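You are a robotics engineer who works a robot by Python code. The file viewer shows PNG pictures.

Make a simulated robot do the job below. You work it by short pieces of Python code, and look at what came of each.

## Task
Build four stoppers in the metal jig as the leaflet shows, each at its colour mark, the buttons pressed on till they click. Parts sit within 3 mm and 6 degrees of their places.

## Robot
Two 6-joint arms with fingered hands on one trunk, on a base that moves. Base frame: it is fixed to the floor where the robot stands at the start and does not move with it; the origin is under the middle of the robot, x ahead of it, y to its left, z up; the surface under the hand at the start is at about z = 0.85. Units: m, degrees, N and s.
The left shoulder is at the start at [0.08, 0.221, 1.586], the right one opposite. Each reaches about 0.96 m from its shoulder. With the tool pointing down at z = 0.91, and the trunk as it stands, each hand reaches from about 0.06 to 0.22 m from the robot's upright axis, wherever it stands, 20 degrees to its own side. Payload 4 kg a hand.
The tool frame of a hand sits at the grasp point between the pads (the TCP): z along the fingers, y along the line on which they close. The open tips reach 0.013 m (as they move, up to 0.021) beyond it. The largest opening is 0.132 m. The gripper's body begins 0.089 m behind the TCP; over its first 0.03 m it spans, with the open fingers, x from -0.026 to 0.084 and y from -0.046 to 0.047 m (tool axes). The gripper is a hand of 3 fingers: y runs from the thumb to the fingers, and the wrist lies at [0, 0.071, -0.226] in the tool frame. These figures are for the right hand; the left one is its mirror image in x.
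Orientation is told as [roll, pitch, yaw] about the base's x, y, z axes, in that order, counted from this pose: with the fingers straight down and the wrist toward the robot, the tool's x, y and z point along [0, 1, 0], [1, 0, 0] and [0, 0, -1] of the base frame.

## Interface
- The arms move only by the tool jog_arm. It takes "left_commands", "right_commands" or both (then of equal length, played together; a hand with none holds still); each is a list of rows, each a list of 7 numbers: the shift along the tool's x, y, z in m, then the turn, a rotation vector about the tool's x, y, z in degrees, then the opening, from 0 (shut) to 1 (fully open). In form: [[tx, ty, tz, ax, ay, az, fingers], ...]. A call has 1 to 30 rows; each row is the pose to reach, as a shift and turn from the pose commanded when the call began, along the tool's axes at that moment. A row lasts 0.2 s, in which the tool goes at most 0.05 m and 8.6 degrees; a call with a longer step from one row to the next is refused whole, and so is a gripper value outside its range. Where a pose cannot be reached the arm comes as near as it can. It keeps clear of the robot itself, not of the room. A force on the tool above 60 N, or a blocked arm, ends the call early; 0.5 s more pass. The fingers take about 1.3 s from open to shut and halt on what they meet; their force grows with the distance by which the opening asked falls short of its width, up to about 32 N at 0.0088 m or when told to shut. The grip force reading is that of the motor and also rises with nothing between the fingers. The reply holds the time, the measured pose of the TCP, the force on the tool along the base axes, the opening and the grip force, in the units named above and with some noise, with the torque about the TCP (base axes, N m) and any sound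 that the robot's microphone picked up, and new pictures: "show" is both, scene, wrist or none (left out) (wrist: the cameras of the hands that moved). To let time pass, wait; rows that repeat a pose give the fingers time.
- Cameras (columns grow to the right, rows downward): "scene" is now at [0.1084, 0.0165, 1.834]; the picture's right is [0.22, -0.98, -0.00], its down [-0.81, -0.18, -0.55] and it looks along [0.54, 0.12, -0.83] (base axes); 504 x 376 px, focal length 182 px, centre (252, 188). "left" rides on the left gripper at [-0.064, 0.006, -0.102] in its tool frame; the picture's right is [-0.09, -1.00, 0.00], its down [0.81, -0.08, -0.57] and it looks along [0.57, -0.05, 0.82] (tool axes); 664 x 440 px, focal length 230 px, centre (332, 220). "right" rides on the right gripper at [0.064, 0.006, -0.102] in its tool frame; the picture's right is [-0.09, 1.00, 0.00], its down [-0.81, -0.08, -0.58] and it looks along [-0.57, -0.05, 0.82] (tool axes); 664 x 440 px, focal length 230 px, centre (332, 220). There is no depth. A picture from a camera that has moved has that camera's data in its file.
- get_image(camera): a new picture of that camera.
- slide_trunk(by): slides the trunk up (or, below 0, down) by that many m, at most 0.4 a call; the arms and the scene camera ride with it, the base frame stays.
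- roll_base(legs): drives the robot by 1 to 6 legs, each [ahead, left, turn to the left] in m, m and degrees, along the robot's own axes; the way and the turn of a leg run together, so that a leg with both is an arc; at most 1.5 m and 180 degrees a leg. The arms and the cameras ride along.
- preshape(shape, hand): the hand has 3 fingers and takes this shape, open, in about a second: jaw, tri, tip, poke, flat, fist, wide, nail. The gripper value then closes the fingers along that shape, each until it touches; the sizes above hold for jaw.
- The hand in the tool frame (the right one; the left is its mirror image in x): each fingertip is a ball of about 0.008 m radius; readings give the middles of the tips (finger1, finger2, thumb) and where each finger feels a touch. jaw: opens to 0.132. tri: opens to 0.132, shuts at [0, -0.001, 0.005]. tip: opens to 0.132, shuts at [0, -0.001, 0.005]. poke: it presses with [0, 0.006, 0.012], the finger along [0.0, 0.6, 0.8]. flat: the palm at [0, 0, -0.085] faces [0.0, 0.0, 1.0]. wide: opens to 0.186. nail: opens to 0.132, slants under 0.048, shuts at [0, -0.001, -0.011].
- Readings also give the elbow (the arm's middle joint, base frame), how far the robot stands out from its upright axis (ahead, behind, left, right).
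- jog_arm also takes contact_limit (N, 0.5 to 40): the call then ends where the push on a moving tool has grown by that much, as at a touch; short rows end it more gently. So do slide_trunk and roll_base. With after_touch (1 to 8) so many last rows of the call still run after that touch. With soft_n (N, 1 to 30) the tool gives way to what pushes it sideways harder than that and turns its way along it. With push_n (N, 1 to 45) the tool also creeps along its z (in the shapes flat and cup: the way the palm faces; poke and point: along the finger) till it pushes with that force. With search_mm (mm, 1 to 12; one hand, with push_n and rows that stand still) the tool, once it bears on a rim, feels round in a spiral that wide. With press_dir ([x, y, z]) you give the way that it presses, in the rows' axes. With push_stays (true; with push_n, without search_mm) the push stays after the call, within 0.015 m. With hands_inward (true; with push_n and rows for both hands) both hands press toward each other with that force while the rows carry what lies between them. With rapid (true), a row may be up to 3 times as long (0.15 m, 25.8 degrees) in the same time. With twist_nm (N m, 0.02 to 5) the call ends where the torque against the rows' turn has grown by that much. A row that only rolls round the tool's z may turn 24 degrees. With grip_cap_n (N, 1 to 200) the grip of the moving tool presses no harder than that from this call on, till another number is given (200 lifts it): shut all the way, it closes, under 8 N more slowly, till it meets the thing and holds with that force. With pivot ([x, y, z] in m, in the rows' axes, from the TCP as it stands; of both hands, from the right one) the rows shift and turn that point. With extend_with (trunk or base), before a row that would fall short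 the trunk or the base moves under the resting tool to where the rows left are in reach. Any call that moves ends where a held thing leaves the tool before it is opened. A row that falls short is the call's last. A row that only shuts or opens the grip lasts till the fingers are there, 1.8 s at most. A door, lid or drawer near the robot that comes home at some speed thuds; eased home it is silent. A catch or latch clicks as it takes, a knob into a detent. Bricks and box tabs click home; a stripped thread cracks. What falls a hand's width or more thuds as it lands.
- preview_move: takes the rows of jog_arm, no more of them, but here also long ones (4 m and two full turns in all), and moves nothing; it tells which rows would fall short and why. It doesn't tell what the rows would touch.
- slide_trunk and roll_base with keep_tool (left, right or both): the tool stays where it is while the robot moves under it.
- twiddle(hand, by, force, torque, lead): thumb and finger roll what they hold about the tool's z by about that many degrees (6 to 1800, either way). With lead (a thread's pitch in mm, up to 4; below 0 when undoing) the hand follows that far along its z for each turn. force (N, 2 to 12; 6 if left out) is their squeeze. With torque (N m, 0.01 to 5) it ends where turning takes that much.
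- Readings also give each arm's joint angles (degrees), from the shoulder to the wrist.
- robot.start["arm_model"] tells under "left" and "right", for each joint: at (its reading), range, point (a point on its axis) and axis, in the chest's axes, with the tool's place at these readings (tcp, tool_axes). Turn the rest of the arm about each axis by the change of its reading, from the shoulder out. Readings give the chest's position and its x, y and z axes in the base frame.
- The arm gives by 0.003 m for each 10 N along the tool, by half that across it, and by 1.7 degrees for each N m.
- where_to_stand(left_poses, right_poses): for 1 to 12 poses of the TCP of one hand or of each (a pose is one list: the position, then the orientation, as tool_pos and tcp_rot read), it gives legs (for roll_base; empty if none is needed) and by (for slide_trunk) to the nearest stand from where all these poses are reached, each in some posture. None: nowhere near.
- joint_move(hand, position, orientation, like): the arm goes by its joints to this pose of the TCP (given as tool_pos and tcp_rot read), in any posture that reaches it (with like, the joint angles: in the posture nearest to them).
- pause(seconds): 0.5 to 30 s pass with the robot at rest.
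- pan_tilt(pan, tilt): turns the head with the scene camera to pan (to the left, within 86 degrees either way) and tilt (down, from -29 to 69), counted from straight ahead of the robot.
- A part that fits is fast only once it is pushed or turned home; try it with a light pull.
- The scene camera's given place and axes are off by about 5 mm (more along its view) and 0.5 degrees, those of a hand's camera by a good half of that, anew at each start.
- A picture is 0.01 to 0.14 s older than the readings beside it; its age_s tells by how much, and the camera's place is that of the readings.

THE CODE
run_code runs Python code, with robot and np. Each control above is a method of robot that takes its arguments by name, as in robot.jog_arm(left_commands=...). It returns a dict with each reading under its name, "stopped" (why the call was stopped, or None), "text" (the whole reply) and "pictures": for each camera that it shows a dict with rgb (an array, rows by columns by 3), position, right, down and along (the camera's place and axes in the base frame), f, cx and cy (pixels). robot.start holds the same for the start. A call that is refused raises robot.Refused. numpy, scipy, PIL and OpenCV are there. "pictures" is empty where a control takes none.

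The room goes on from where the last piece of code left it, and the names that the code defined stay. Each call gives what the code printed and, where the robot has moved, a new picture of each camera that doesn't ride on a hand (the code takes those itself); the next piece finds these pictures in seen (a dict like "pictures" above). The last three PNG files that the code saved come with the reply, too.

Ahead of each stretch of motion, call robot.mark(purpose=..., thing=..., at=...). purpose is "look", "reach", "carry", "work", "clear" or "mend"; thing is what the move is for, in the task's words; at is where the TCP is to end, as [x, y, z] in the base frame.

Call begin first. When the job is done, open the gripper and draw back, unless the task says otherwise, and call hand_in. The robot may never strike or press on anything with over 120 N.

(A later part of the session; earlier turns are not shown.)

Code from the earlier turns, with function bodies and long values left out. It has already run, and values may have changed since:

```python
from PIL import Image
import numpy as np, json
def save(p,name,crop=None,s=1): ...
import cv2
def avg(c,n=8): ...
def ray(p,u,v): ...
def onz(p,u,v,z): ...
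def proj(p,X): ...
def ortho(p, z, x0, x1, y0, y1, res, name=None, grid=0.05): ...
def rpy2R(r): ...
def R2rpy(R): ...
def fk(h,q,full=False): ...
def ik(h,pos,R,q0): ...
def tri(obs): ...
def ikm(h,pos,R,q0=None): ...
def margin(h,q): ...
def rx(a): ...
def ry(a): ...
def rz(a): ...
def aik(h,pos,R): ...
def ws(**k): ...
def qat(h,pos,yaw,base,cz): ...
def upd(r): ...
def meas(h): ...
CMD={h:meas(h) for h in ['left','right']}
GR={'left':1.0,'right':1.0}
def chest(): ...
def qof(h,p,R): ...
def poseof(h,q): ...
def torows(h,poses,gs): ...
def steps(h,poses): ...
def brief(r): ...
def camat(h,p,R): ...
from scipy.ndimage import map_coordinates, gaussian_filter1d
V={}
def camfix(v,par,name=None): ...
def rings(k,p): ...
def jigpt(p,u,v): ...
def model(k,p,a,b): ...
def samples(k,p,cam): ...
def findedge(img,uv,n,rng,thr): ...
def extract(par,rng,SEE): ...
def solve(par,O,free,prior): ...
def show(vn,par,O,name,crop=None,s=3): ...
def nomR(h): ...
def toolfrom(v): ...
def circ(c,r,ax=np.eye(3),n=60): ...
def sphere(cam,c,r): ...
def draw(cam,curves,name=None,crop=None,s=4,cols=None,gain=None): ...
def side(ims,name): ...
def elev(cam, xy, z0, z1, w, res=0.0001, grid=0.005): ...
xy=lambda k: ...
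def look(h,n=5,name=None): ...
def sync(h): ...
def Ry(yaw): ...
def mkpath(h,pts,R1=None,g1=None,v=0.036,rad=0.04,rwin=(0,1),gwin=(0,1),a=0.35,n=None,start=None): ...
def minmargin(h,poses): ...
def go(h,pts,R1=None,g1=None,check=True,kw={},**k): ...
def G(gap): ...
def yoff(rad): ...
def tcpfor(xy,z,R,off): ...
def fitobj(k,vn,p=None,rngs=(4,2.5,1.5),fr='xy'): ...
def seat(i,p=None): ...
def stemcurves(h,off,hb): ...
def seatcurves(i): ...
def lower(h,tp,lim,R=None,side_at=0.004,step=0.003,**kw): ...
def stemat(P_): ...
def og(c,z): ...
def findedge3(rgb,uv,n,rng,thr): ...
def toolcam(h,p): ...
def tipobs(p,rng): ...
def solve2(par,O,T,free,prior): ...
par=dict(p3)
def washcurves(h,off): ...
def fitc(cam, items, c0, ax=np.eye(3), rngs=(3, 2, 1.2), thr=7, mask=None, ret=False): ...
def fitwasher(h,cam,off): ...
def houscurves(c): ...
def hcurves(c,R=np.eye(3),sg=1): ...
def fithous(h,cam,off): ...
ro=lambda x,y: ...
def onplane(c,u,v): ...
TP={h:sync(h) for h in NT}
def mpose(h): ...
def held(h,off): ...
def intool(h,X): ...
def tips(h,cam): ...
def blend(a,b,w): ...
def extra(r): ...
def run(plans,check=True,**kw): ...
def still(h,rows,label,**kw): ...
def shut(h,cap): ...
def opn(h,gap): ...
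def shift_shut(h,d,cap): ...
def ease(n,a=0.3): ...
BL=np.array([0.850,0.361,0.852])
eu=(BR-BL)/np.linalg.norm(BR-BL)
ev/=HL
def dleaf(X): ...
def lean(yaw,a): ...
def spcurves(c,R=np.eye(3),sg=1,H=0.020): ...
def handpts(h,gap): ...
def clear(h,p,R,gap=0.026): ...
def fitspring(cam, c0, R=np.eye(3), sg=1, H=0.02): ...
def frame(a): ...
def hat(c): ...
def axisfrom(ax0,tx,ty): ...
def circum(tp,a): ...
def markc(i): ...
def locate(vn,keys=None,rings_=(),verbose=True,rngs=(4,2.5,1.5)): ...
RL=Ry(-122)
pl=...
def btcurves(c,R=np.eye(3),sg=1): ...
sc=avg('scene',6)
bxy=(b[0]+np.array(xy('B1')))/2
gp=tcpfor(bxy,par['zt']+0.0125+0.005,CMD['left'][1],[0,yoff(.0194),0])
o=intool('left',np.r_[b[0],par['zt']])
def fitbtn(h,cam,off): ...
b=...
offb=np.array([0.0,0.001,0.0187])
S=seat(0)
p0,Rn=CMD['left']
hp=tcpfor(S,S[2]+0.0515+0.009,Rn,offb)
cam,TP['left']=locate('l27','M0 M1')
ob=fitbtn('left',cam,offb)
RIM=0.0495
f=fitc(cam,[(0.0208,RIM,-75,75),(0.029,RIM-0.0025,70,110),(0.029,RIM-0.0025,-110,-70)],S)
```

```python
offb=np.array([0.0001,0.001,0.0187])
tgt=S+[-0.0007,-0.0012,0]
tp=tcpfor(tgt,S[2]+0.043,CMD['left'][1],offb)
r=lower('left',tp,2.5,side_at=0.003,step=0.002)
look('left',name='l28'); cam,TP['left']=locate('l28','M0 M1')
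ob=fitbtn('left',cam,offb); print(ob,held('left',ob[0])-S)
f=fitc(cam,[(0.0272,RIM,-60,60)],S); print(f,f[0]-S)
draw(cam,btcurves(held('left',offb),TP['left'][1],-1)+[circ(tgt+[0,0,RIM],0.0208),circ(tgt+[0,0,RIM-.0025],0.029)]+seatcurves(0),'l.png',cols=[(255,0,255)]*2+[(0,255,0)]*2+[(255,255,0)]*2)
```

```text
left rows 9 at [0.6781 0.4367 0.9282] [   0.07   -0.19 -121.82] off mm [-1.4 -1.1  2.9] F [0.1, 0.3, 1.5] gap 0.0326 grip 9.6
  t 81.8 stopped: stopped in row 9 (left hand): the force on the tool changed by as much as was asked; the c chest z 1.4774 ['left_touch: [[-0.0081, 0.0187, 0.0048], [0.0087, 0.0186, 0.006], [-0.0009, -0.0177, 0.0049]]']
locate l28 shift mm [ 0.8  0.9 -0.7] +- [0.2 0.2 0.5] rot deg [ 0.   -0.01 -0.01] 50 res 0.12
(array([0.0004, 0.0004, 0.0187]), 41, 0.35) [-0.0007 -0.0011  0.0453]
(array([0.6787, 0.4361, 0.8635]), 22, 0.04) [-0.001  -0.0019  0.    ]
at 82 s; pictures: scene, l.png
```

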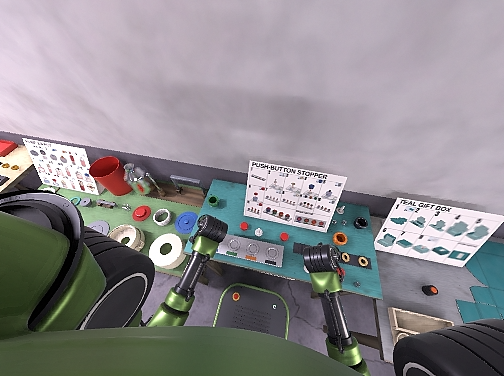

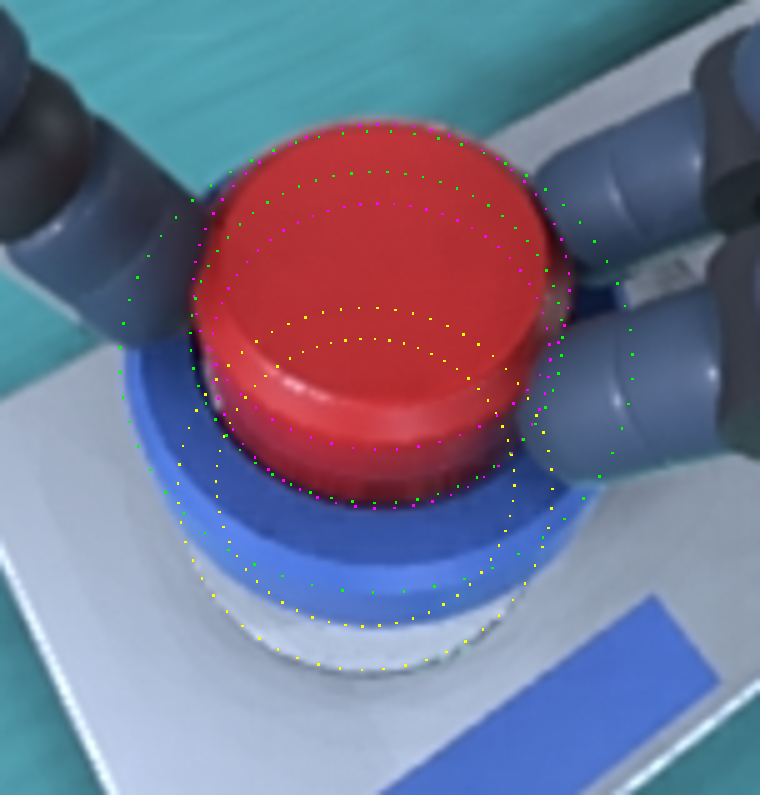

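```python
robot.mark(purpose='work',thing='button of the blue stopper, pressed till it clicks',at=[tgt[0],tgt[1],0.934])
r=opn('left',0.046)
look('left',name='l29'); cam,TP['left']=locate('l29','M0 M1')
def btop(cam,c,z0,arc=(-180,175)):
    # height of a button's top, given that it is on the axis c
    best=[]
    for z in z0+np.arange(-0.008,0.0081,0.002):
        f=fitc(cam,[(0.0194,z-0.0026,120,240,[1,-1,0])],c,rngs=(3,2,1.2)); 
        if f[1]>15:
            d=f[0]-c; v=cam['position']-c; v[2]=0; D=np.linalg.norm(v); best.append((np.linalg.norm(d),z-(d@v/D)*-1*(cam['position'][2]-c[2]-z)/(D+0.019),f[1],f[2]))
    best.sort(); return [np.round(b,4).tolist() for b in best[:2]]
print(btop(cam,tgt,0.062))
i1=draw(cam,btcurves(tgt+[0,0,0.0453])+[circ(tgt+[0,0,RIM],0.0208)],None,crop=(270,120,390,250),s=6,cols=[(255,0,255)]*2+[(0,255,0)]*2)
p0,Rn=CMD['left']; up=p0+[0,0,0.023]
poses=[(p0+[0,0,z],Rn) for z in (0.006,0.015,0.021,0.023,0.023,0.023)]; gs=[GR['left']]*3+[0.22,0.1,0.0]
r=run({'left':(poses,gs)}); print(r['left_fingertips'])
look('left',name='l30'); cam,TP['left']=locate('l30','M0 M1')
print(btop(cam,tgt,0.062))
i2=draw(cam,btcurves(tgt+[0,0,0.0453])+[circ(tgt+[0,0,RIM],0.0208)],None,crop=(270,110,390,240),s=6,cols=[(255,0,255)]*2+[(0,255,0)]*2)
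side([i1,i2],'l.png')
```

```text
open [0.6798 0.4381 0.9279] off mm [ 1.7  1.4 -0.3] gap 0.0457 grip 0.0 F [0.6, -0.5, -0.4] tips [[-0.0123, 0.0315, 0.0055], [0.0123, 0.031, 0.0049], [0.0001, -0.0313, 0.0037]] None []
locate l29 shift mm [-0.3 -0.5 -0.7] +- [0.2 0.2 0.6] rot deg [-0.01 -0.    0.05] 49 res 0.12
numpy/_core/fromnumeric.py:3860: RuntimeWarning: Mean of empty slice.
  return _methods._mean(a, axis=axis, dtype=dtype,
numpy/_core/_methods.py:144: RuntimeWarning: invalid value encountered in scalar divide
  ret = ret.dtype.type(ret / rcount)
[[0.0013, 0.0648, 24.0, 0.14], [0.0015, 0.0608, 25.0, 0.18]]
left rows 6 at [0.6782 0.438  0.9506] [   0.03   -0.04 -121.81] off mm [-0.4  0.9 -0.4] F [-0.3, -0.7, 0.2] gap 0.0001 grip 10.7
  t 87.2 stopped: None chest z 1.4774 []
[[-0.0119, 0.0051, 0.0041], [0.0118, 0.0049, 0.0054], [0.0004, -0.0033, 0.0027]]
locate l30 shift mm [ 0.1 -0.9 -0.5] +- [0.2 0.3 0.5] rot deg [-0.01 -0.   -0.  ] 64 res 0.1
[]
at 87 s; pictures: scene, l.png
```

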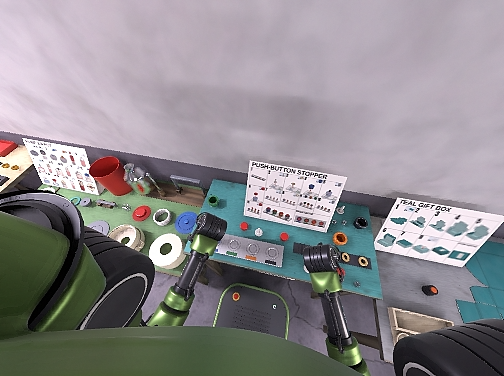

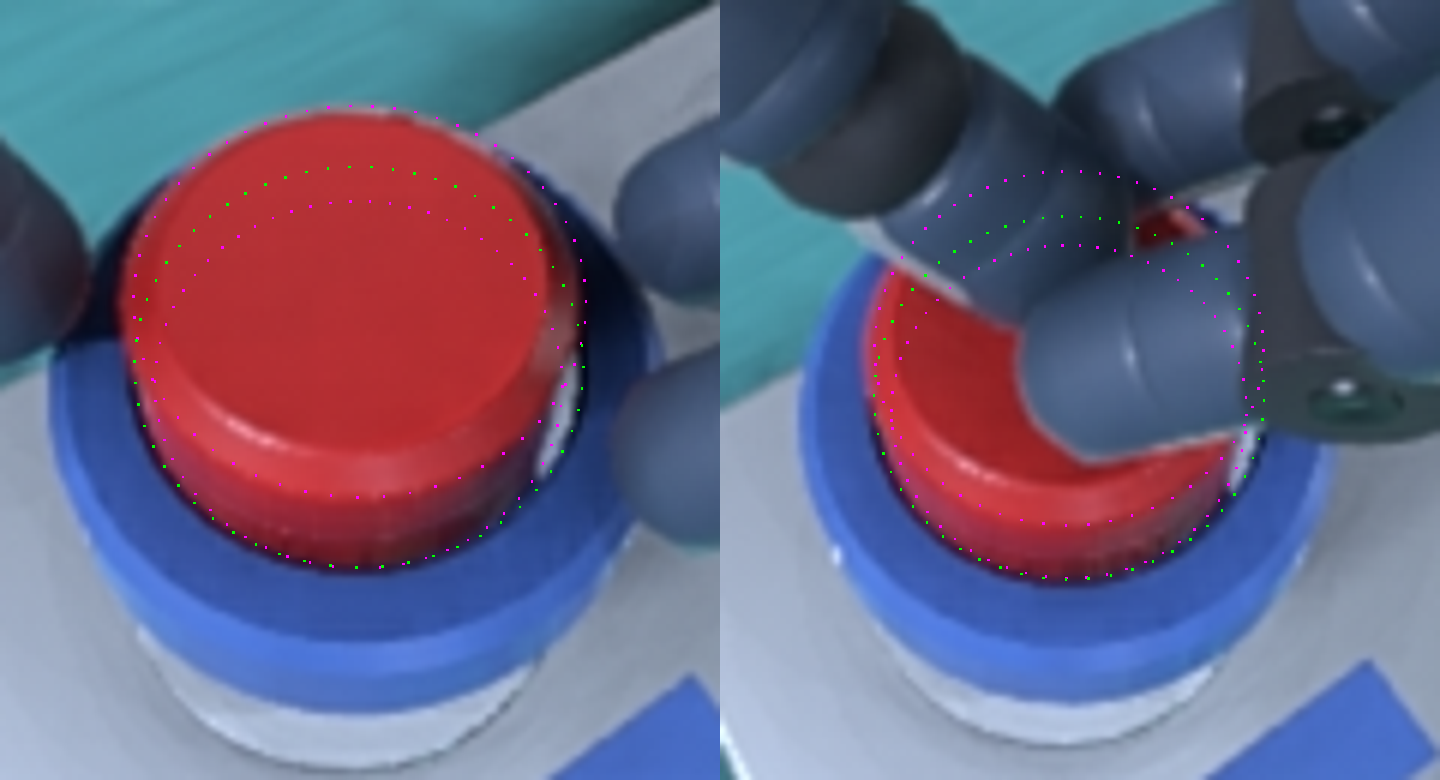

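```python
def press(h,c,lim,gapz,depth=0.022):
    p0,Rn=CMD[h]; t=tcpfor(c,p0[2],Rn,[0,0.001,0]); poses=[]
    zs=list(np.linspace(0,gapz,max(2,int(np.ceil(gapz/0.004)))+1)[1:])+list(gapz+np.arange(0.002,depth+1e-6,0.002))
    for i,z in enumerate(zs):
        w=min(1,(i+1)/2); poses.append((np.r_[p0[:2]+(t[:2]-p0[:2])*w,p0[2]-z],Rn))
    r=run({h:(poses,[0.0]*len(poses))},contact_limit=lim); print(r[h+'_fingertips']); return r
r=press('left',tgt,22,0.008)
print(r['text'])
look('left',name='l31'); cam,TP['left']=locate('l31','M0 M1')
print(TP['left'][0]-S)
draw(cam,[circ(tgt+[0,0,RIM],0.0208)],'l.png',crop=(270,110,390,250),s=7)
```

```text
left rows 13 at [0.6808 0.4381 0.9401] [   0.09   -0.07 -121.75] off mm [ 1.2  0.4 19.1] F [-1.2, -0.2, 2.3] gap 0.0001 grip 9.8
  t 89.6 stopped: stopped in row 10 (left hand): the force on the tool changed by as much as was asked; the  chest z 1.4771 ['heard: snap']
[[-0.0119, 0.0051, 0.0041], [0.0125, 0.0042, 0.0042], [0.0003, -0.001, 0.0019]]
time_s: 89.6
left_tool_pos: [0.6813, 0.4397, 0.9398]
left_tcp_rot: [0.0, -0.1, -121.8]
left_wrist_force: [-1.2, -0.2, 2.3]
left_wrist_torque: [0.0, 0.01, 0.02]
left_finger_gap: 0.0001
left_grip_force: 9.8
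left_shape: jaw
left_fingertips: [[-0.0119, 0.0051, 0.0041], [0.0125, 0.0042, 0.0042], [0.0003, -0.001, 0.0019]]
left_joint angles: [-9.6, -25.9, 0.0, 129.4, -34.8, -83.3, -120.3]
left_elbow: [0.3024, 0.4008, 1.1248]
right_tool_pos: [0.7026, -0.0044, 0.9556]
right_tcp_rot: [-0.1, 0.0, 134.8]
right_wrist_force: [-0.4, -0.2, -1.4]
right_wrist_torque: [0.01, -0.02, 0.01]
right_finger_gap: 0.0359
right_grip_force: 0.1
right_shape: jaw
right_fingertips: [[0.0117, 0.0265, 0.005], [-0.0118, 0.0259, 0.0047], [0.0001, -0.0263, 0.0039]]
right_joint angles: [-22.0, -28.1, 0.0, 133.2, -37.9, -91.0, -112.5]
right_elbow: [0.3545, -0.1142, 1.1278]
left joints allow a turn about the tool's z of: [40.0, -40.0]
trunk travel left (down, up): [-0.73, 0.11]
robot x, y, heading: [0.3738, 0.1606, 6.3]
stands out: [0.376, 0.29, 0.304, 0.341]
chest position: [0.3764, 0.1645, 1.4771]
chest axes: [[0.9946, 0.1039, -0.0007], [-0.1039, 0.9946, -0.0002], [0.0007, 0.0003, 1.0]]
head pan, tilt: [12.6, 56.1]
heard: snap
stopped in row 10 (left hand): the force on the tool changed by as much as was asked; the commanded pose now lies on the row's line, as far along as the tool got
locate l31 shift mm [ 0.6  0.  -0.2] +- [0.2 0.2 0.5] rot deg [ 0.   -0.01 -0.04] 64 res 0.11
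[0.0017 0.0001 0.0764]
at 90 s; pictures: scene, l.png
```

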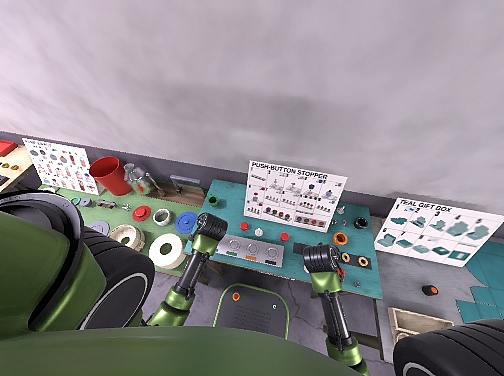

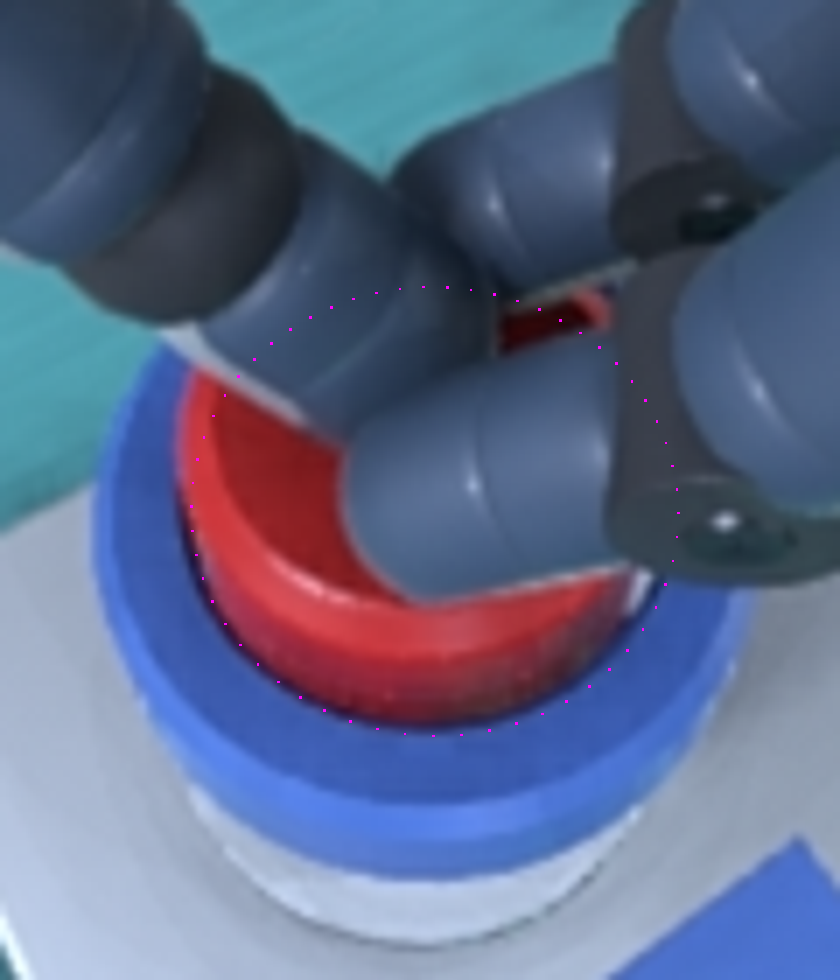

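```python
def prof(cam,c,name=None):
    # front edge heights along the line toward the camera
    v=cam['position']-c; v[2]=0; v/=np.linalg.norm(v)
    rr=np.arange(0.006,0.040,0.0001); X=c+np.outer(rr,v)+[0,0,RIM]; uv=proj(cam,X)
    col=np.stack([map_coordinates(cam['rgb'][...,k].astype(float),[uv[:,1]-.5,uv[:,0]-.5],order=1) for k in range(3)],1)
    return rr,col
ims=[]
for vn in ['l29','l31']:
    c_,_=locate(vn,'M0 M1',verbose=False)
    f=fitc(c_,[(0.0272,RIM,-50,50)],tgt)[0]; print(f-S)
    ims.append(draw(c_,[circ(f+[0,0,z],0.0194,n=90)[:] for z in (0.0573,0.0613)]+[circ(f+[0,0,RIM],0.0272,n=90)],None,crop=(285,125,380,200),s=7,cols=[(255,255,0),(255,255,255),(0,255,0)]))
side(ims,'l.png')
```

```text
[-0.0006 -0.0011  0.    ]
[ 0.0006 -0.001   0.    ]
at 90 s; pictures: l.png
```

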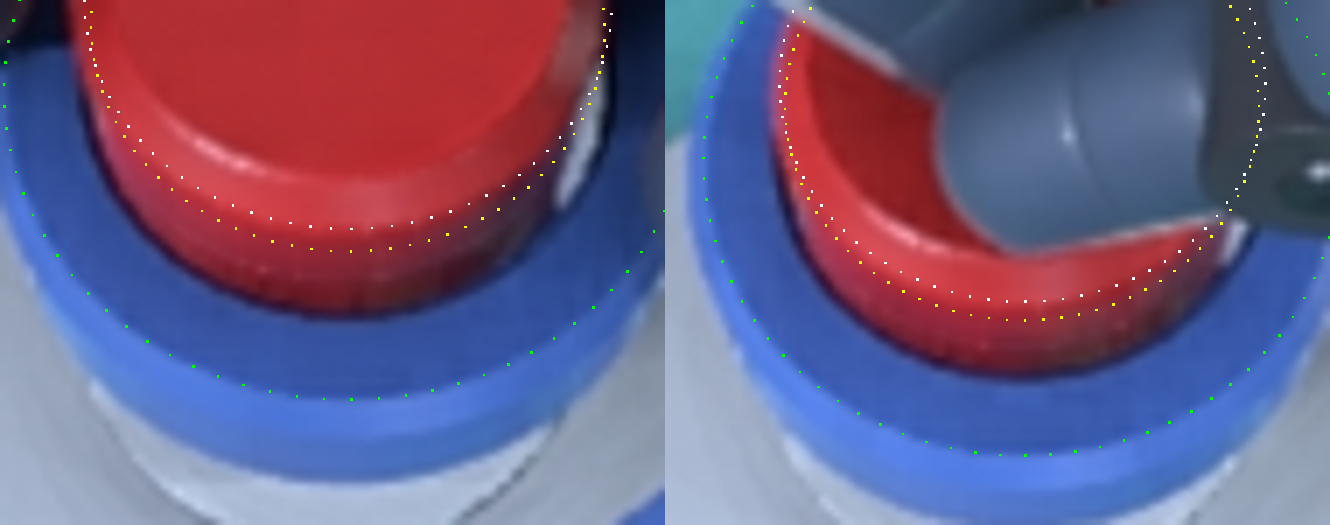

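```python
def leaf(cam,a0,a1,b0,b1,res=0.00015):
    A,B=np.meshgrid(np.arange(a0,a1,res),np.arange(b1,b0,-res)); X=BL+A[...,None]*eu+B[...,None]*ev
    uv=proj(cam,X).astype(np.float32)-.5; return Image.fromarray(cv2.remap(cam['rgb'],uv[...,0],uv[...,1],cv2.INTER_CUBIC))
ims=[leaf(camfix(V[vn],par),0.08,0.26,0.01,0.095) for vn in ['l0','l2']]
o=Image.new('RGB',(ims[0].width,ims[0].height*2)); o.paste(ims[0],(0,0)); o.paste(ims[1],(0,ims[0].height)); o.save('l.png')
Image.fromarray(V['r10']['rgb']).rotate(180).resize((1328,880),Image.BICUBIC).save('r.png')
```

```text
at 90 s; pictures: l.png, r.png
```

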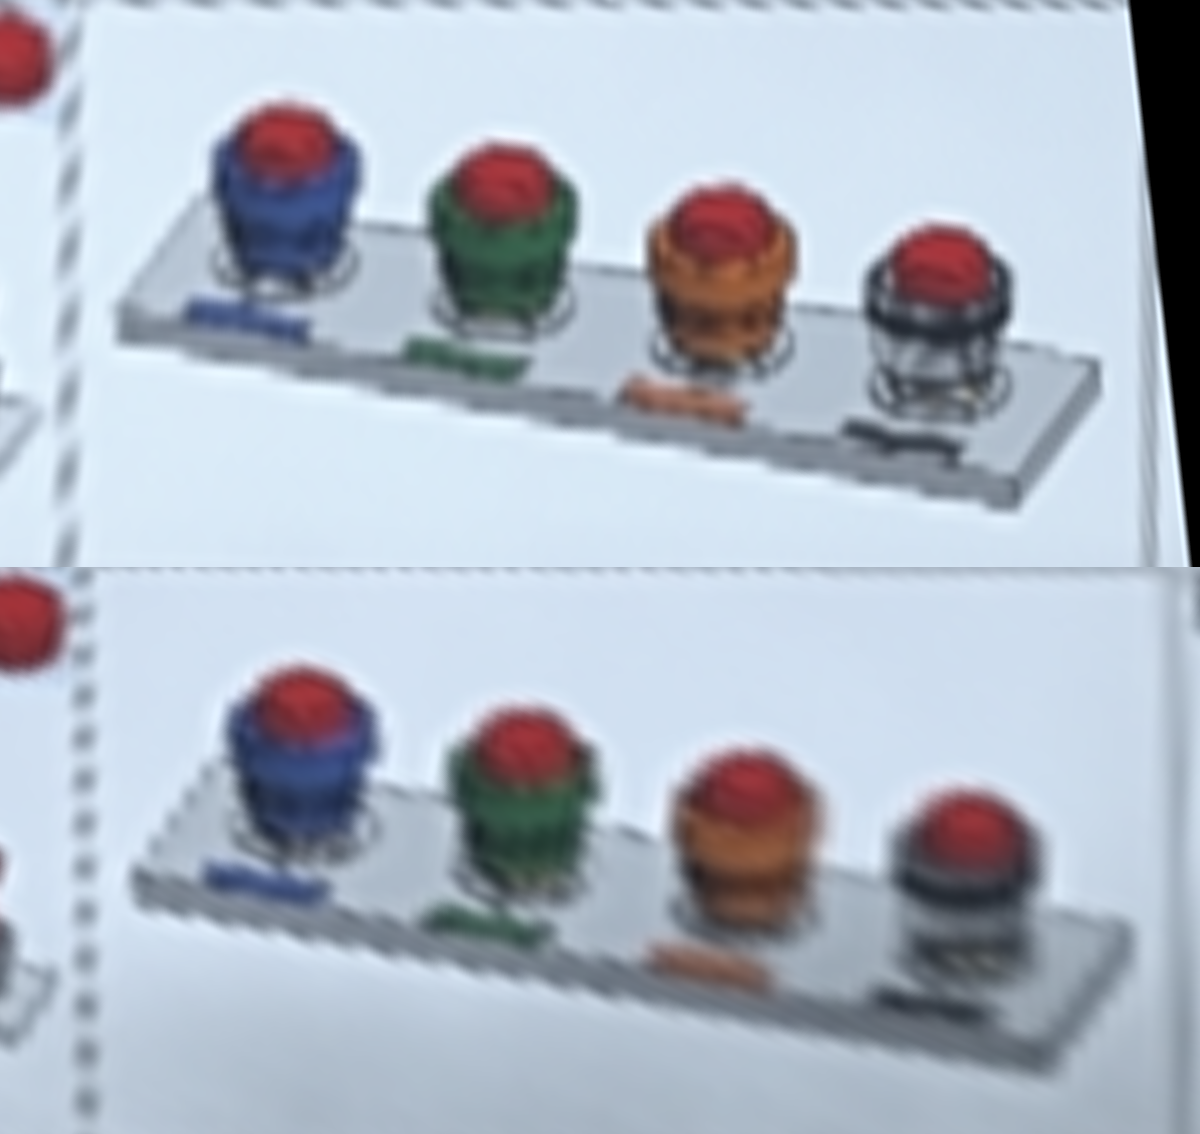

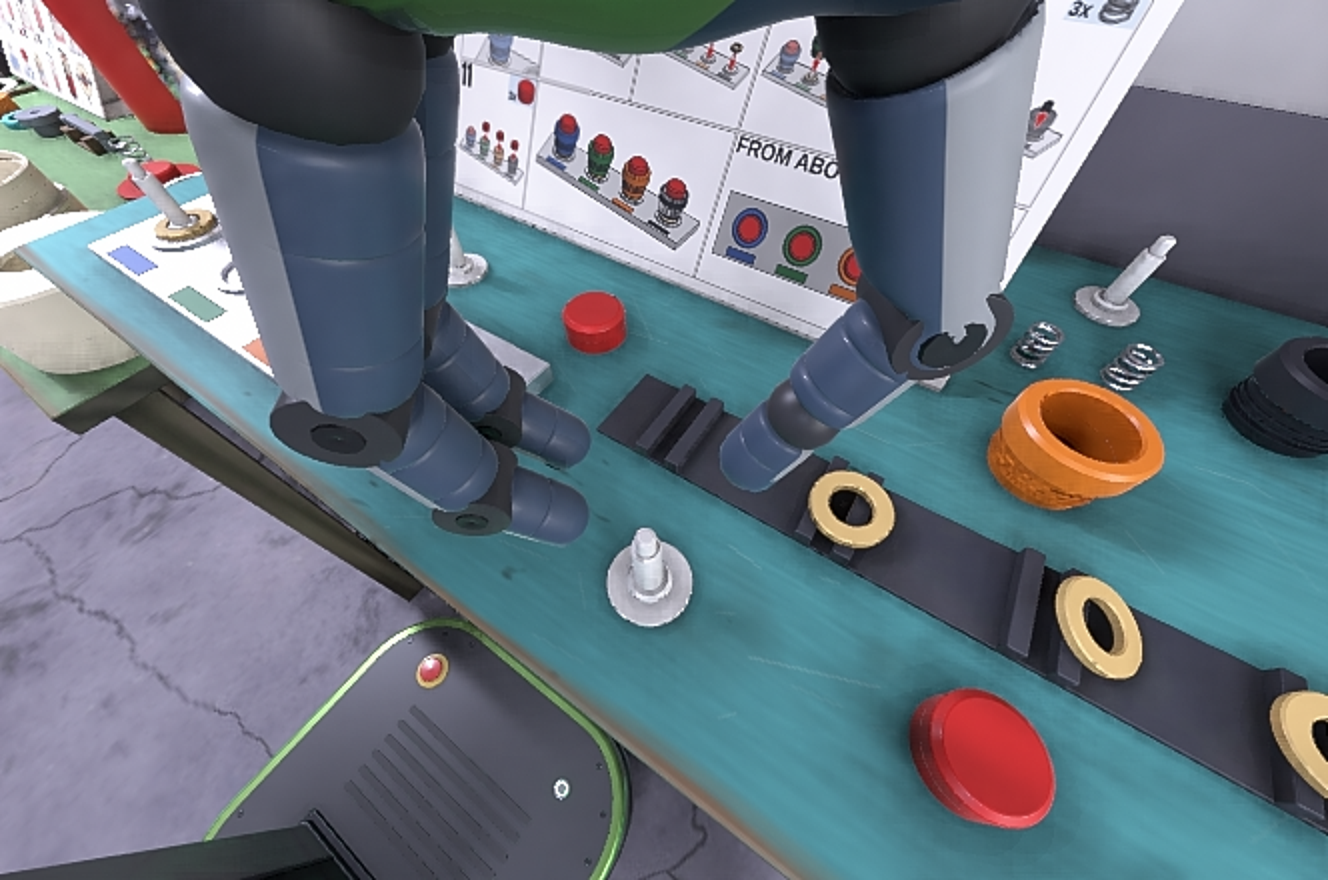

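```python
def pad(pl,h,n0=0,n=None):
    poses=[CMD[h]]*n0+list(pl[0]); gs=[GR[h]]*n0+list(pl[1]); return poses,gs
p0=CMD['left'][0]; RL=Ry(-135); SO=np.array([0,0.0038,0])
mpose('right'); CMD['right']=blend(CMD['right'],TP['right'],0.6)
RR=Ry(135)
gl=tcpfor(xy('S2'),par['zt']+0.029,RL,SO); gr=tcpfor(xy('S3'),par['zt']+0.029,RR,SO)
pl=mkpath('left',[p0+[0,0,0.03],gl+[0,0,0.085],gl+[0,0,0.04]],RL,G(0.034),v=0.028,rad=0.02,rwin=(.1,.85),gwin=(.1,.8))
pr=mkpath('right',[gr+[0,0,0.04]],RR,G(0.034),n=6); pr=pad(pr,'right',len(pl[0])-6)
print([int(clear('left',p,R,g*.132).min()) for (p,R),g in zip(*pl)],minmargin('left',pl[0]))
robot.mark(purpose='reach',thing='stems for the green and black stoppers',at=gl.tolist())
r=run({'left':pl,'right':pr})
cl=look('left',name='l32'); cr=look('right',name='r11')
a=fitobj('S2','l32'); b=fitobj('S3','r11'); print(a,xy('S2'),b,xy('S3'))
side([draw(cl,stemat(np.r_[a[0],par['zt']])+tips('left',cl),None,crop=(260,130,400,260),s=5),draw(cr,stemat(np.r_[b[0],par['zt']])+tips('right',cr),None,crop=(260,130,400,260),s=5)],'l.png')
```

```text
[185, 190, 186, 172, 156, 138, 122, 109, 96, 83, 71, 64, 61, 60] [18 16 15 16 19 20 19 18 18 19 21 23 24 24]
left rows 14 at [0.7877 0.2588 0.9204] [  -0.27   -0.02 -135.05] off mm [-1.8 -0.7 -0.4] F [-0.1, 0.0, 0.1] gap 0.0347 grip 0.1
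right rows 14 at [ 0.702  -0.002   0.9207] [ -0.1   -0.02 135.03] off mm [ 0.6  1.7 -0.1] F [-0.4, -0.1, -0.2] gap 0.0345 grip 0.1
  t 93.4 stopped: None chest z 1.4784 []
(array([0.7871, 0.2576]), 44, 0.23134660121330208) (np.float64(0.7867732374621561), np.float64(0.25675581785713875)) (array([ 0.6986, -0.0003]), 44, 0.23632434364739419) (np.float64(0.6987348127111308), np.float64(-0.0010538587514871034))
at 93 s; pictures: scene, l.png
```

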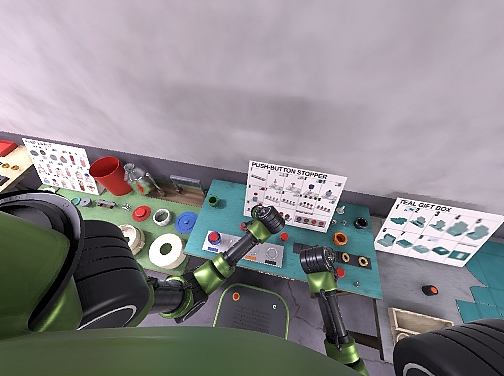

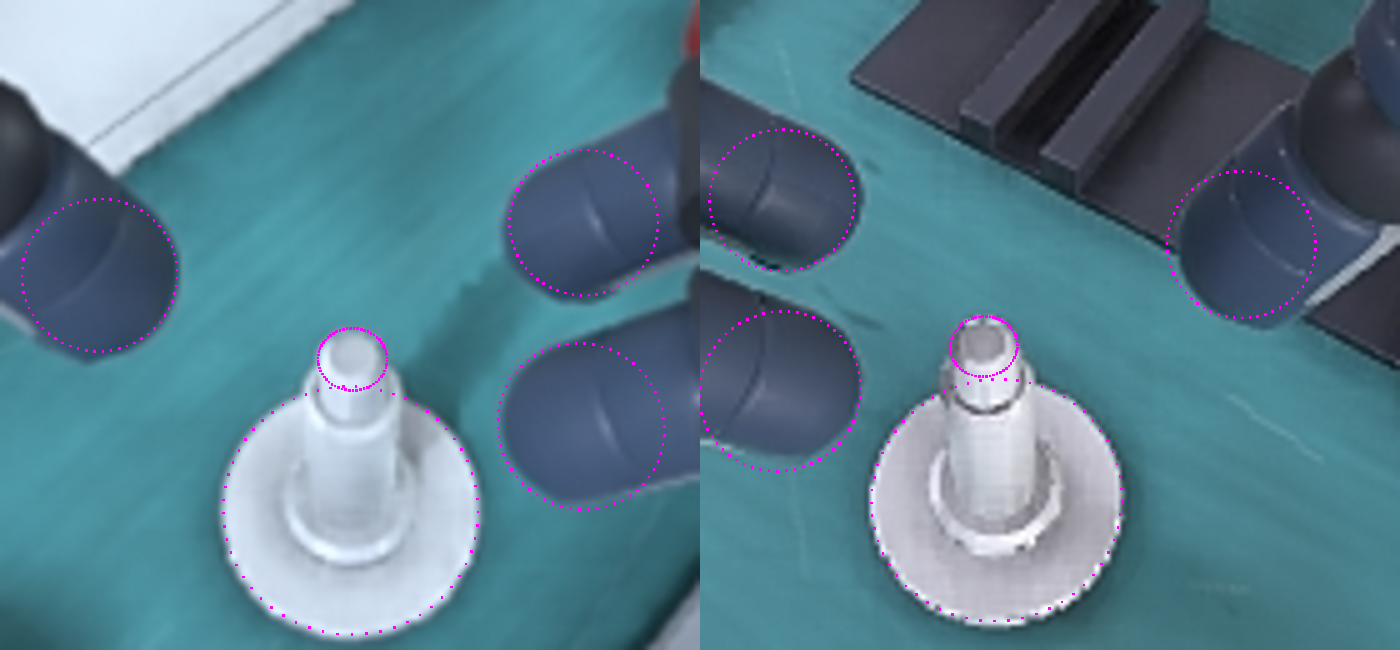

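```python
def both_still(rows,label,**kw):
    r=upd(robot.jog_arm(**{h+'_commands':v for h,v in rows.items()},**kw))
    for h,v in rows.items():
        GR[h]=v[-1][6]; mpose(h); tgt=(CMD[h][0]+CMD[h][1]@np.array(v[-1][:3]),CMD[h][1]); CMD[h]=blend(tgt,TP[h],0.3)
        print(label,h,TP[h][0],'gap',r[h+'_finger_gap'],'grip',r[h+'_grip_force'],'F',r[h+'_wrist_force'],'tips',r[h+'_fingertips'])
    print(r['stopped'],extra(r)); return r
sl=(a[0]+np.array(xy('S2')))/2; sr=(b[0]+np.array(xy('S3')))/2
gl=tcpfor(sl,par['zt']+0.029,CMD['left'][1],[0,0.0036,0]); gr=tcpfor(sr,par['zt']+0.029,CMD['right'][1],[0,0.003,0])
r=run({'left':mkpath('left',[gl],None,G(0.024),n=6),'right':mkpath('right',[gr],None,G(0.024),n=6)})
cl=look('left',name='l33'); cr=look('right',name='r12')
a=fitobj('S2','l33'); b=fitobj('S3','r12'); ol=intool('left',np.r_[a[0],par['zt']]); orr=intool('right',np.r_[b[0],par['zt']]); print(ol,orr)
if np.abs(ol[:2]-[0,.0036]).max()<0.002 and np.abs(orr[:2]-[0,.003]).max()<0.002:
    r=both_still({'left':[[0]*7],'right':[[0]*7]},'shut',grip_cap_n=8)
    cl=look('left',name='l34'); cr=look('right',name='r13')
    a=fitobj('S2','l34'); b=fitobj('S3','r13'); ol=intool('left',np.r_[a[0],par['zt']]); orr=intool('right',np.r_[b[0],par['zt']]); print(ol,orr)
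side([draw(cl,stemat(np.r_[a[0],par['zt']])+tips('left',cl),None,crop=(260,150,400,280),s=5),draw(cr,stemat(np.r_[b[0],par['zt']])+tips('right',cr),None,crop=(260,150,400,280),s=5)],'l.png')
```

```text
left rows 6 at [0.7892 0.2592 0.879 ] [  -0.38   -0.21 -134.96] off mm [-0.3 -0.5 -1.8] F [-0.8, 0.3, -0.1] gap 0.0237 grip 0.1
right rows 6 at [ 0.7011 -0.0017  0.8825] [ -0.12  -0.01 134.91] off mm [0.3 1.1 1.7] F [0.6, 0.3, 0.3] gap 0.0233 grip 0.1
  t 95.0 stopped: None chest z 1.4784 []
[-0.0004  0.0036  0.0272] [0.     0.0018 0.0307]
shut left [0.7892 0.2592 0.879 ] gap 0.0016 grip 5.4 F [-0.7, 0.3, -0.3] tips [[-0.0114, 0.0106, 0.0056], [0.0119, 0.0058, 0.0042], [0.0001, -0.007, 0.003]]
shut right [ 0.7007 -0.0014  0.8822] gap 0.0002 grip 8.0 F [0.3, 0.0, 0.7] tips [[0.0122, 0.0085, 0.0053], [-0.0122, 0.0072, 0.0049], [-0.0006, -0.0084, 0.0038]]
None ['left_touch: [[-0.0058, 0.0071, 0.0048], [0.0051, 0.0056, 0.0052], [-0.0011, 0.0001, 0.0041]]', 'right_touch: [[0.0068, 0.0071, 0.0043], [-0.0065, 0.0063, 0.0046], [-0.0001, -0.0012, 0.0033]]']
[-0.0003  0.0042  0.0272] [-0.0007  0.0026  0.0304]
at 97 s; pictures: scene, l.png
```

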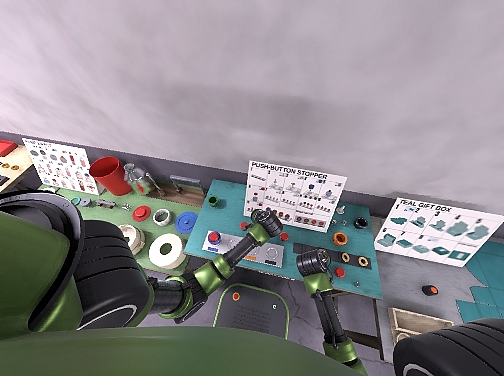

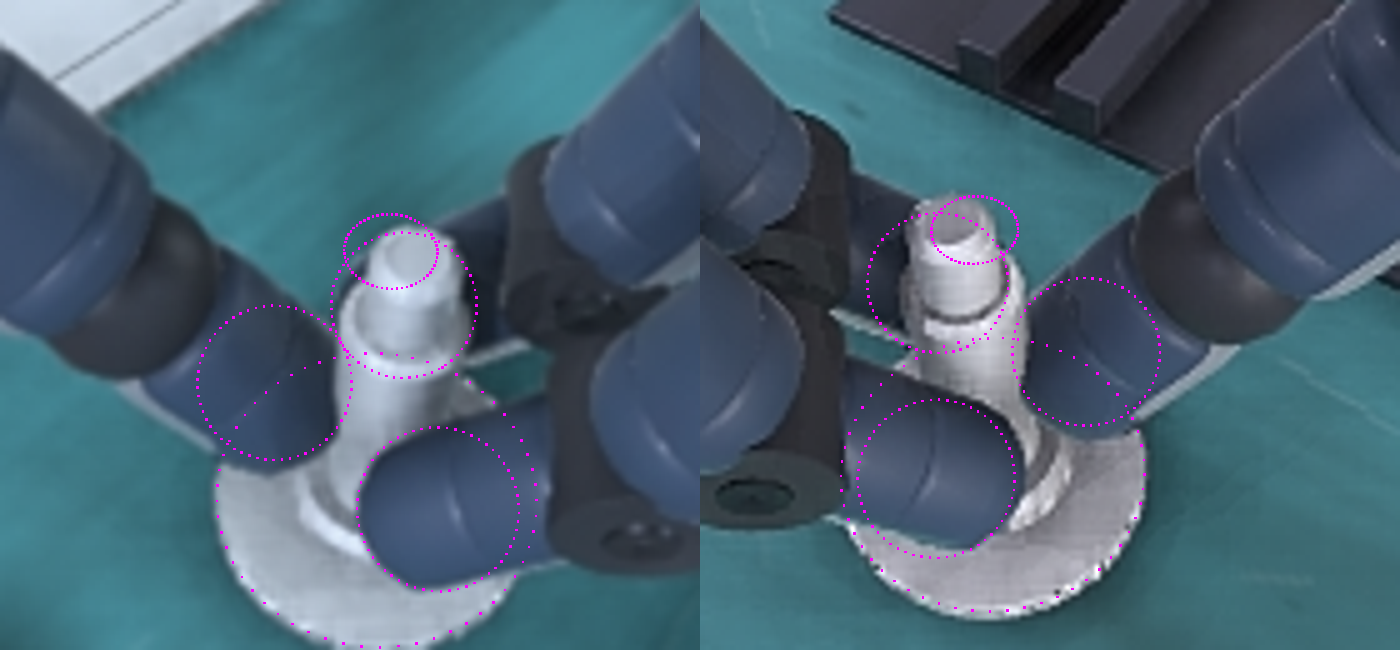

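```python
def fitfoot(h,cam,off,arc=(-75,75)):
    R=TP[h][1]; c,n,e=fitc(cam,[(0.0191,-0.002,arc[0],arc[1],[1,1,1])],held(h,off),R,thr=9); return intool(h,c),n,e
S=seat(1); p0,Rn=CMD['left']; ol=np.array([-0.0003,0.004,0.0278])
hp=tcpfor(S,S[2]+0.011,Rn,ol)
robot.mark(purpose='carry',thing='stem to the green seat',at=(hp-[0,0,0.01]).tolist())
r=go('left',[[p0[0],p0[1],0.922],[hp[0],hp[1],0.925],hp],None,v=0.022,rad=0.02)
look('left',name='l35'); cam,TP['left']=locate('l35')
f=fitfoot('left',cam,ol); print(f,held('left',f[0])-S,CMD['left'][0]-TP['left'][0])
def footc(h,off): return [circ(held(h,off+[0,0,-z]),rr,TP[h][1]) for rr,z in [(0.019,0.002),(0.004,0.049)]]
draw(cam,footc('left',f[0])+seatcurves(1),'l.png',crop=(250,110,410,270),s=6,cols=[(255,0,255)]*2+[(255,0,0)]*4)
```

```text
left rows 12 at [0.6932 0.3498 0.9014] [  -0.27   -0.13 -134.94] off mm [ 0.5 -1.2 -0.9] F [1.0, 1.0, 0.0] gap 0.0014 grip 5.8
  t 99.6 stopped: None chest z 1.4786 ['left_touch: [[-0.0062, 0.0082, 0.0051], [0.0049, 0.0062, 0.0056], [-0.001, 0.0, 0.0038]]', 'right_touch: [[0.0058, 0.0061, 0.0053], [-0.0065, 0.0059, 0.0051], [-0.0001, -0.0012, 0.0035]]']
locate l35 shift mm [-0.   1.1 -0.7] +- [0.1 0.1 0.4] rot deg [ 0.   -0.   -0.06] 51 res 0.12
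(array([-0.0003,  0.0036,  0.0278]), 26, 0.33) [0.0007 0.0001 0.0094] [-0.0004 -0.      0.0015]
at 100 s; pictures: scene, l.png
```

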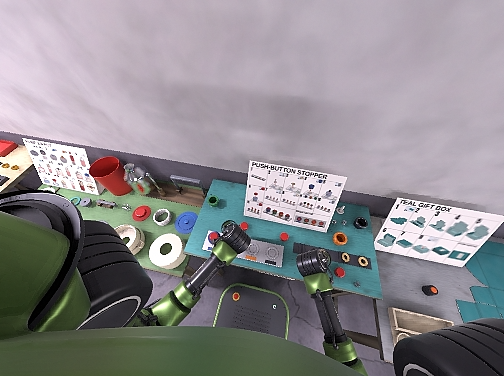

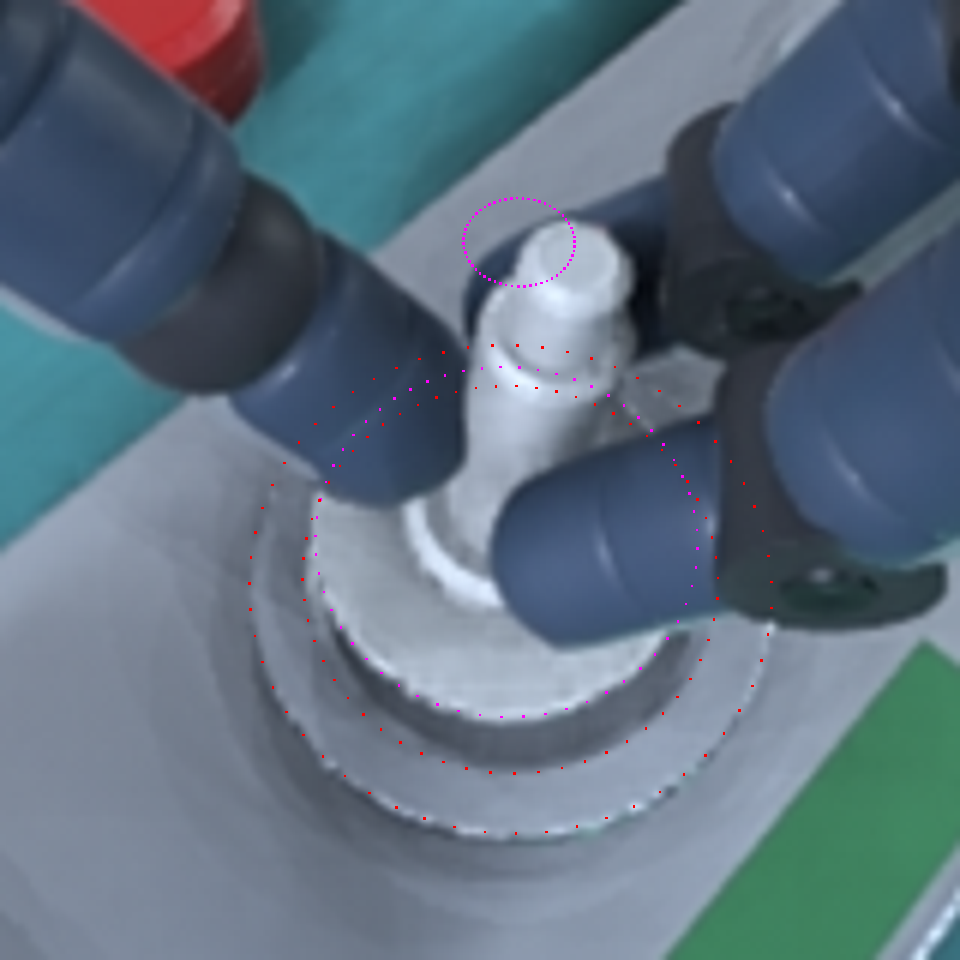

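```python
ol=f[0]+[0,0.0002,0]
tp=tcpfor(S,S[2]-0.002,CMD['left'][1],ol)
r=lower('left',tp,2,side_at=0.003,step=0.002)
look('left',name='l36'); cam,TP['left']=locate('l36')
f=fitfoot('left',cam,ol); e=held('left',f[0])-S; print(f,e)
i1=draw(cam,footc('left',f[0])+seatcurves(1),None,crop=(260,120,400,270),s=5,cols=[(255,0,255)]*2+[(255,0,0)]*4)
if np.linalg.norm(e[:2])<0.0018 and e[2]<0.004:
    robot.mark(purpose='clear',thing='stem in the green seat',at=[0.76,0.64,0.99])
    r=opn('left',0.03); look('left',name='l37'); cam,TP['left']=locate('l37')
    print(fitc(cam,[(0.0039,0.0495,0,355)],S)[0]-S)
side([i1,draw(cam,stemat(S)+seatcurves(1),None,crop=(260,120,400,270),s=5,cols=[(255,0,255)]*2+[(255,0,0)]*4)],'l.png')
```

```text
left rows 7 at [0.6925 0.3508 0.893 ] [  -0.31   -0.09 -134.96] off mm [-0.1 -0.1  3.6] F [1.4, 1.4, 0.3] gap 0.0007 grip 5.9
  t 101.4 stopped: stopped in row 7 (left hand): the force on the tool changed by as much as was asked; the c chest z 1.4786 ['left_touch: [[-0.0059, 0.0081, 0.0047], [0.0044, 0.0052, 0.0044], [-0.0011, -0.0004, 0.0039]]', 'right_touch: [[0.006, 0.006, 0.0054], [-0.0064, 0.0062, 0.005], [0.0, -0.0014, 0.0036]]']
locate l36 shift mm [ 0.2 -0.  -0.4] +- [0.1 0.1 0.3] rot deg [-0.02 -0.01 -0.04] 52 res 0.13
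(array([-0.0004,  0.0047,  0.0278]), 29, 0.2) [-0.0006 -0.0006  0.0013]
open [0.6924 0.3513 0.8927] off mm [-0.2  0.5 -0.3] gap 0.0313 grip 0.0 F [-0.8, 0.4, -0.3] tips [[-0.012, 0.0237, 0.0032], [0.0124, 0.0238, 0.0049], [-0.0003, -0.024, 0.0045]] None ['right_touch: [[0.0061, 0.0056, 0.0055], [-0.006, 0.0061, 0.005], [0.0007, -0.0013, 0.0038]]']
locate l37 shift mm [ 0.3  0.2 -0.4] +- [0.1 0.1 0.4] rot deg [ 0.01 -0.    0.01] 35 res 0.14
[-0.0001  0.      0.    ]
at 103 s; pictures: scene, l.png
```

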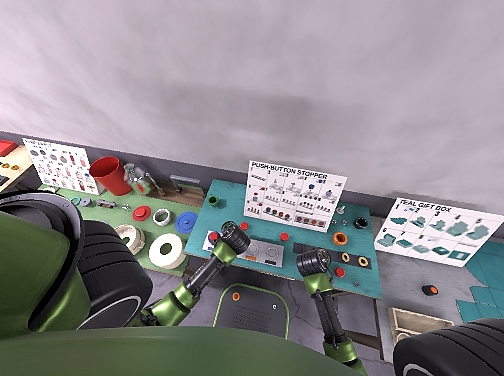

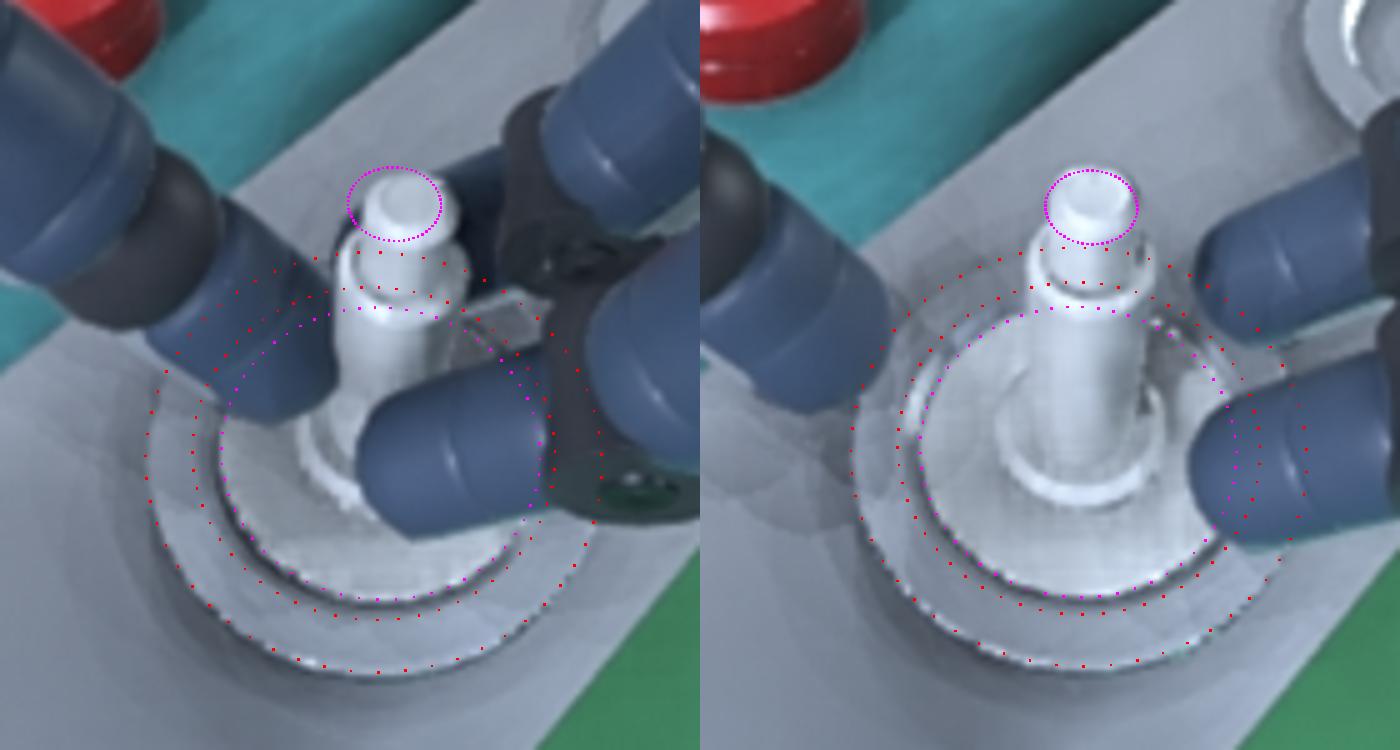

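```python
p0=CMD['left'][0]
pl=mkpath('left',[[p0[0],p0[1],0.975],[0.77,0.63,0.985]],Ry(-120),G(0.076),rad=0.03,rwin=(.25,1),gwin=(.3,1))
S=seat(2); q0,Rn=CMD['right']; orr=np.array([-0.0006,0.0026,0.0298]); R2=rz(np.radians(37))@Rn
hp=tcpfor(S,S[2]+0.011,R2,orr)
pr=mkpath('right',[[q0[0],q0[1],0.926],[hp[0],hp[1],0.928],hp],R2,v=0.028,rad=0.02,rwin=(.08,.9)); pr=pad(pr,'right',2)
print(minmargin('left',pl[0]),minmargin('right',pr[0]))
W=lambda pose: pose[0]+pose[1]@np.array([0,.071,-.226])
print([round(float(np.linalg.norm(W(pl[0][min(i,len(pl[0])-1)])-W(x))),2) for i,x in enumerate(pr[0])])
robot.mark(purpose='carry',thing='stem to the orange seat',at=(hp-[0,0,0.01]).tolist())
r=run({'left':pl,'right':pr})
look('right',name='r14'); cam,TP['right']=locate('r14')
f=fitfoot('right',cam,orr); print(f,held('right',f[0])-S,CMD['right'][0]-TP['right'][0])
draw(cam,footc('right',f[0])+seatcurves(2),'r.png',crop=(250,110,410,270),s=6,cols=[(255,0,255)]*2+[(255,0,0)]*4)
Image.fromarray(cam['rgb']).rotate(180).resize((1328,880),Image.BICUBIC).save('s.png')
```

```text
[27 25 21 17 15 16 17 18 21 23 22 21 20 20 20] [27 27 26 25 22 20 21 22 23 24 24 24 25 25 26 27 28 29 29]
[0.25, 0.25, 0.26, 0.27, 0.29, 0.31, 0.32, 0.33, 0.35, 0.36, 0.37, 0.37, 0.37, 0.35, 0.34, 0.33, 0.33, 0.33, 0.33]
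left rows 19 at [0.7709 0.6297 0.9847] [   0.46    0.04 -120.4 ] off mm [ 0.9 -0.3 -0.3] F [0.4, 0.0, -0.6] gap 0.0745 grip 0.1
right rows 19 at [0.7043 0.2583 0.9057] [ -0.09  -0.29 171.59] off mm [2.3 0.4 1.4] F [-0.3, 0.8, -0.2] gap 0.0002 grip 7.8
  t 107.5 stopped: None chest z 1.4781 ['right_touch: [[0.0063, 0.0057, 0.0049], [-0.0063, 0.0072, 0.0042], [-0.0004, 0.0, 0.0035]]']
locate r14 shift mm [-1.5  0.4 -1.5] +- [0.2 0.2 0.6] rot deg [-0.   -0.01 -0.03] 35 res 0.16
(array([-0.0003,  0.0028,  0.0298]), 25, 0.32) [0.0005 0.0006 0.0109] [-0.0005 -0.0007  0.0004]
at 107 s; pictures: scene, r.png, s.png
```

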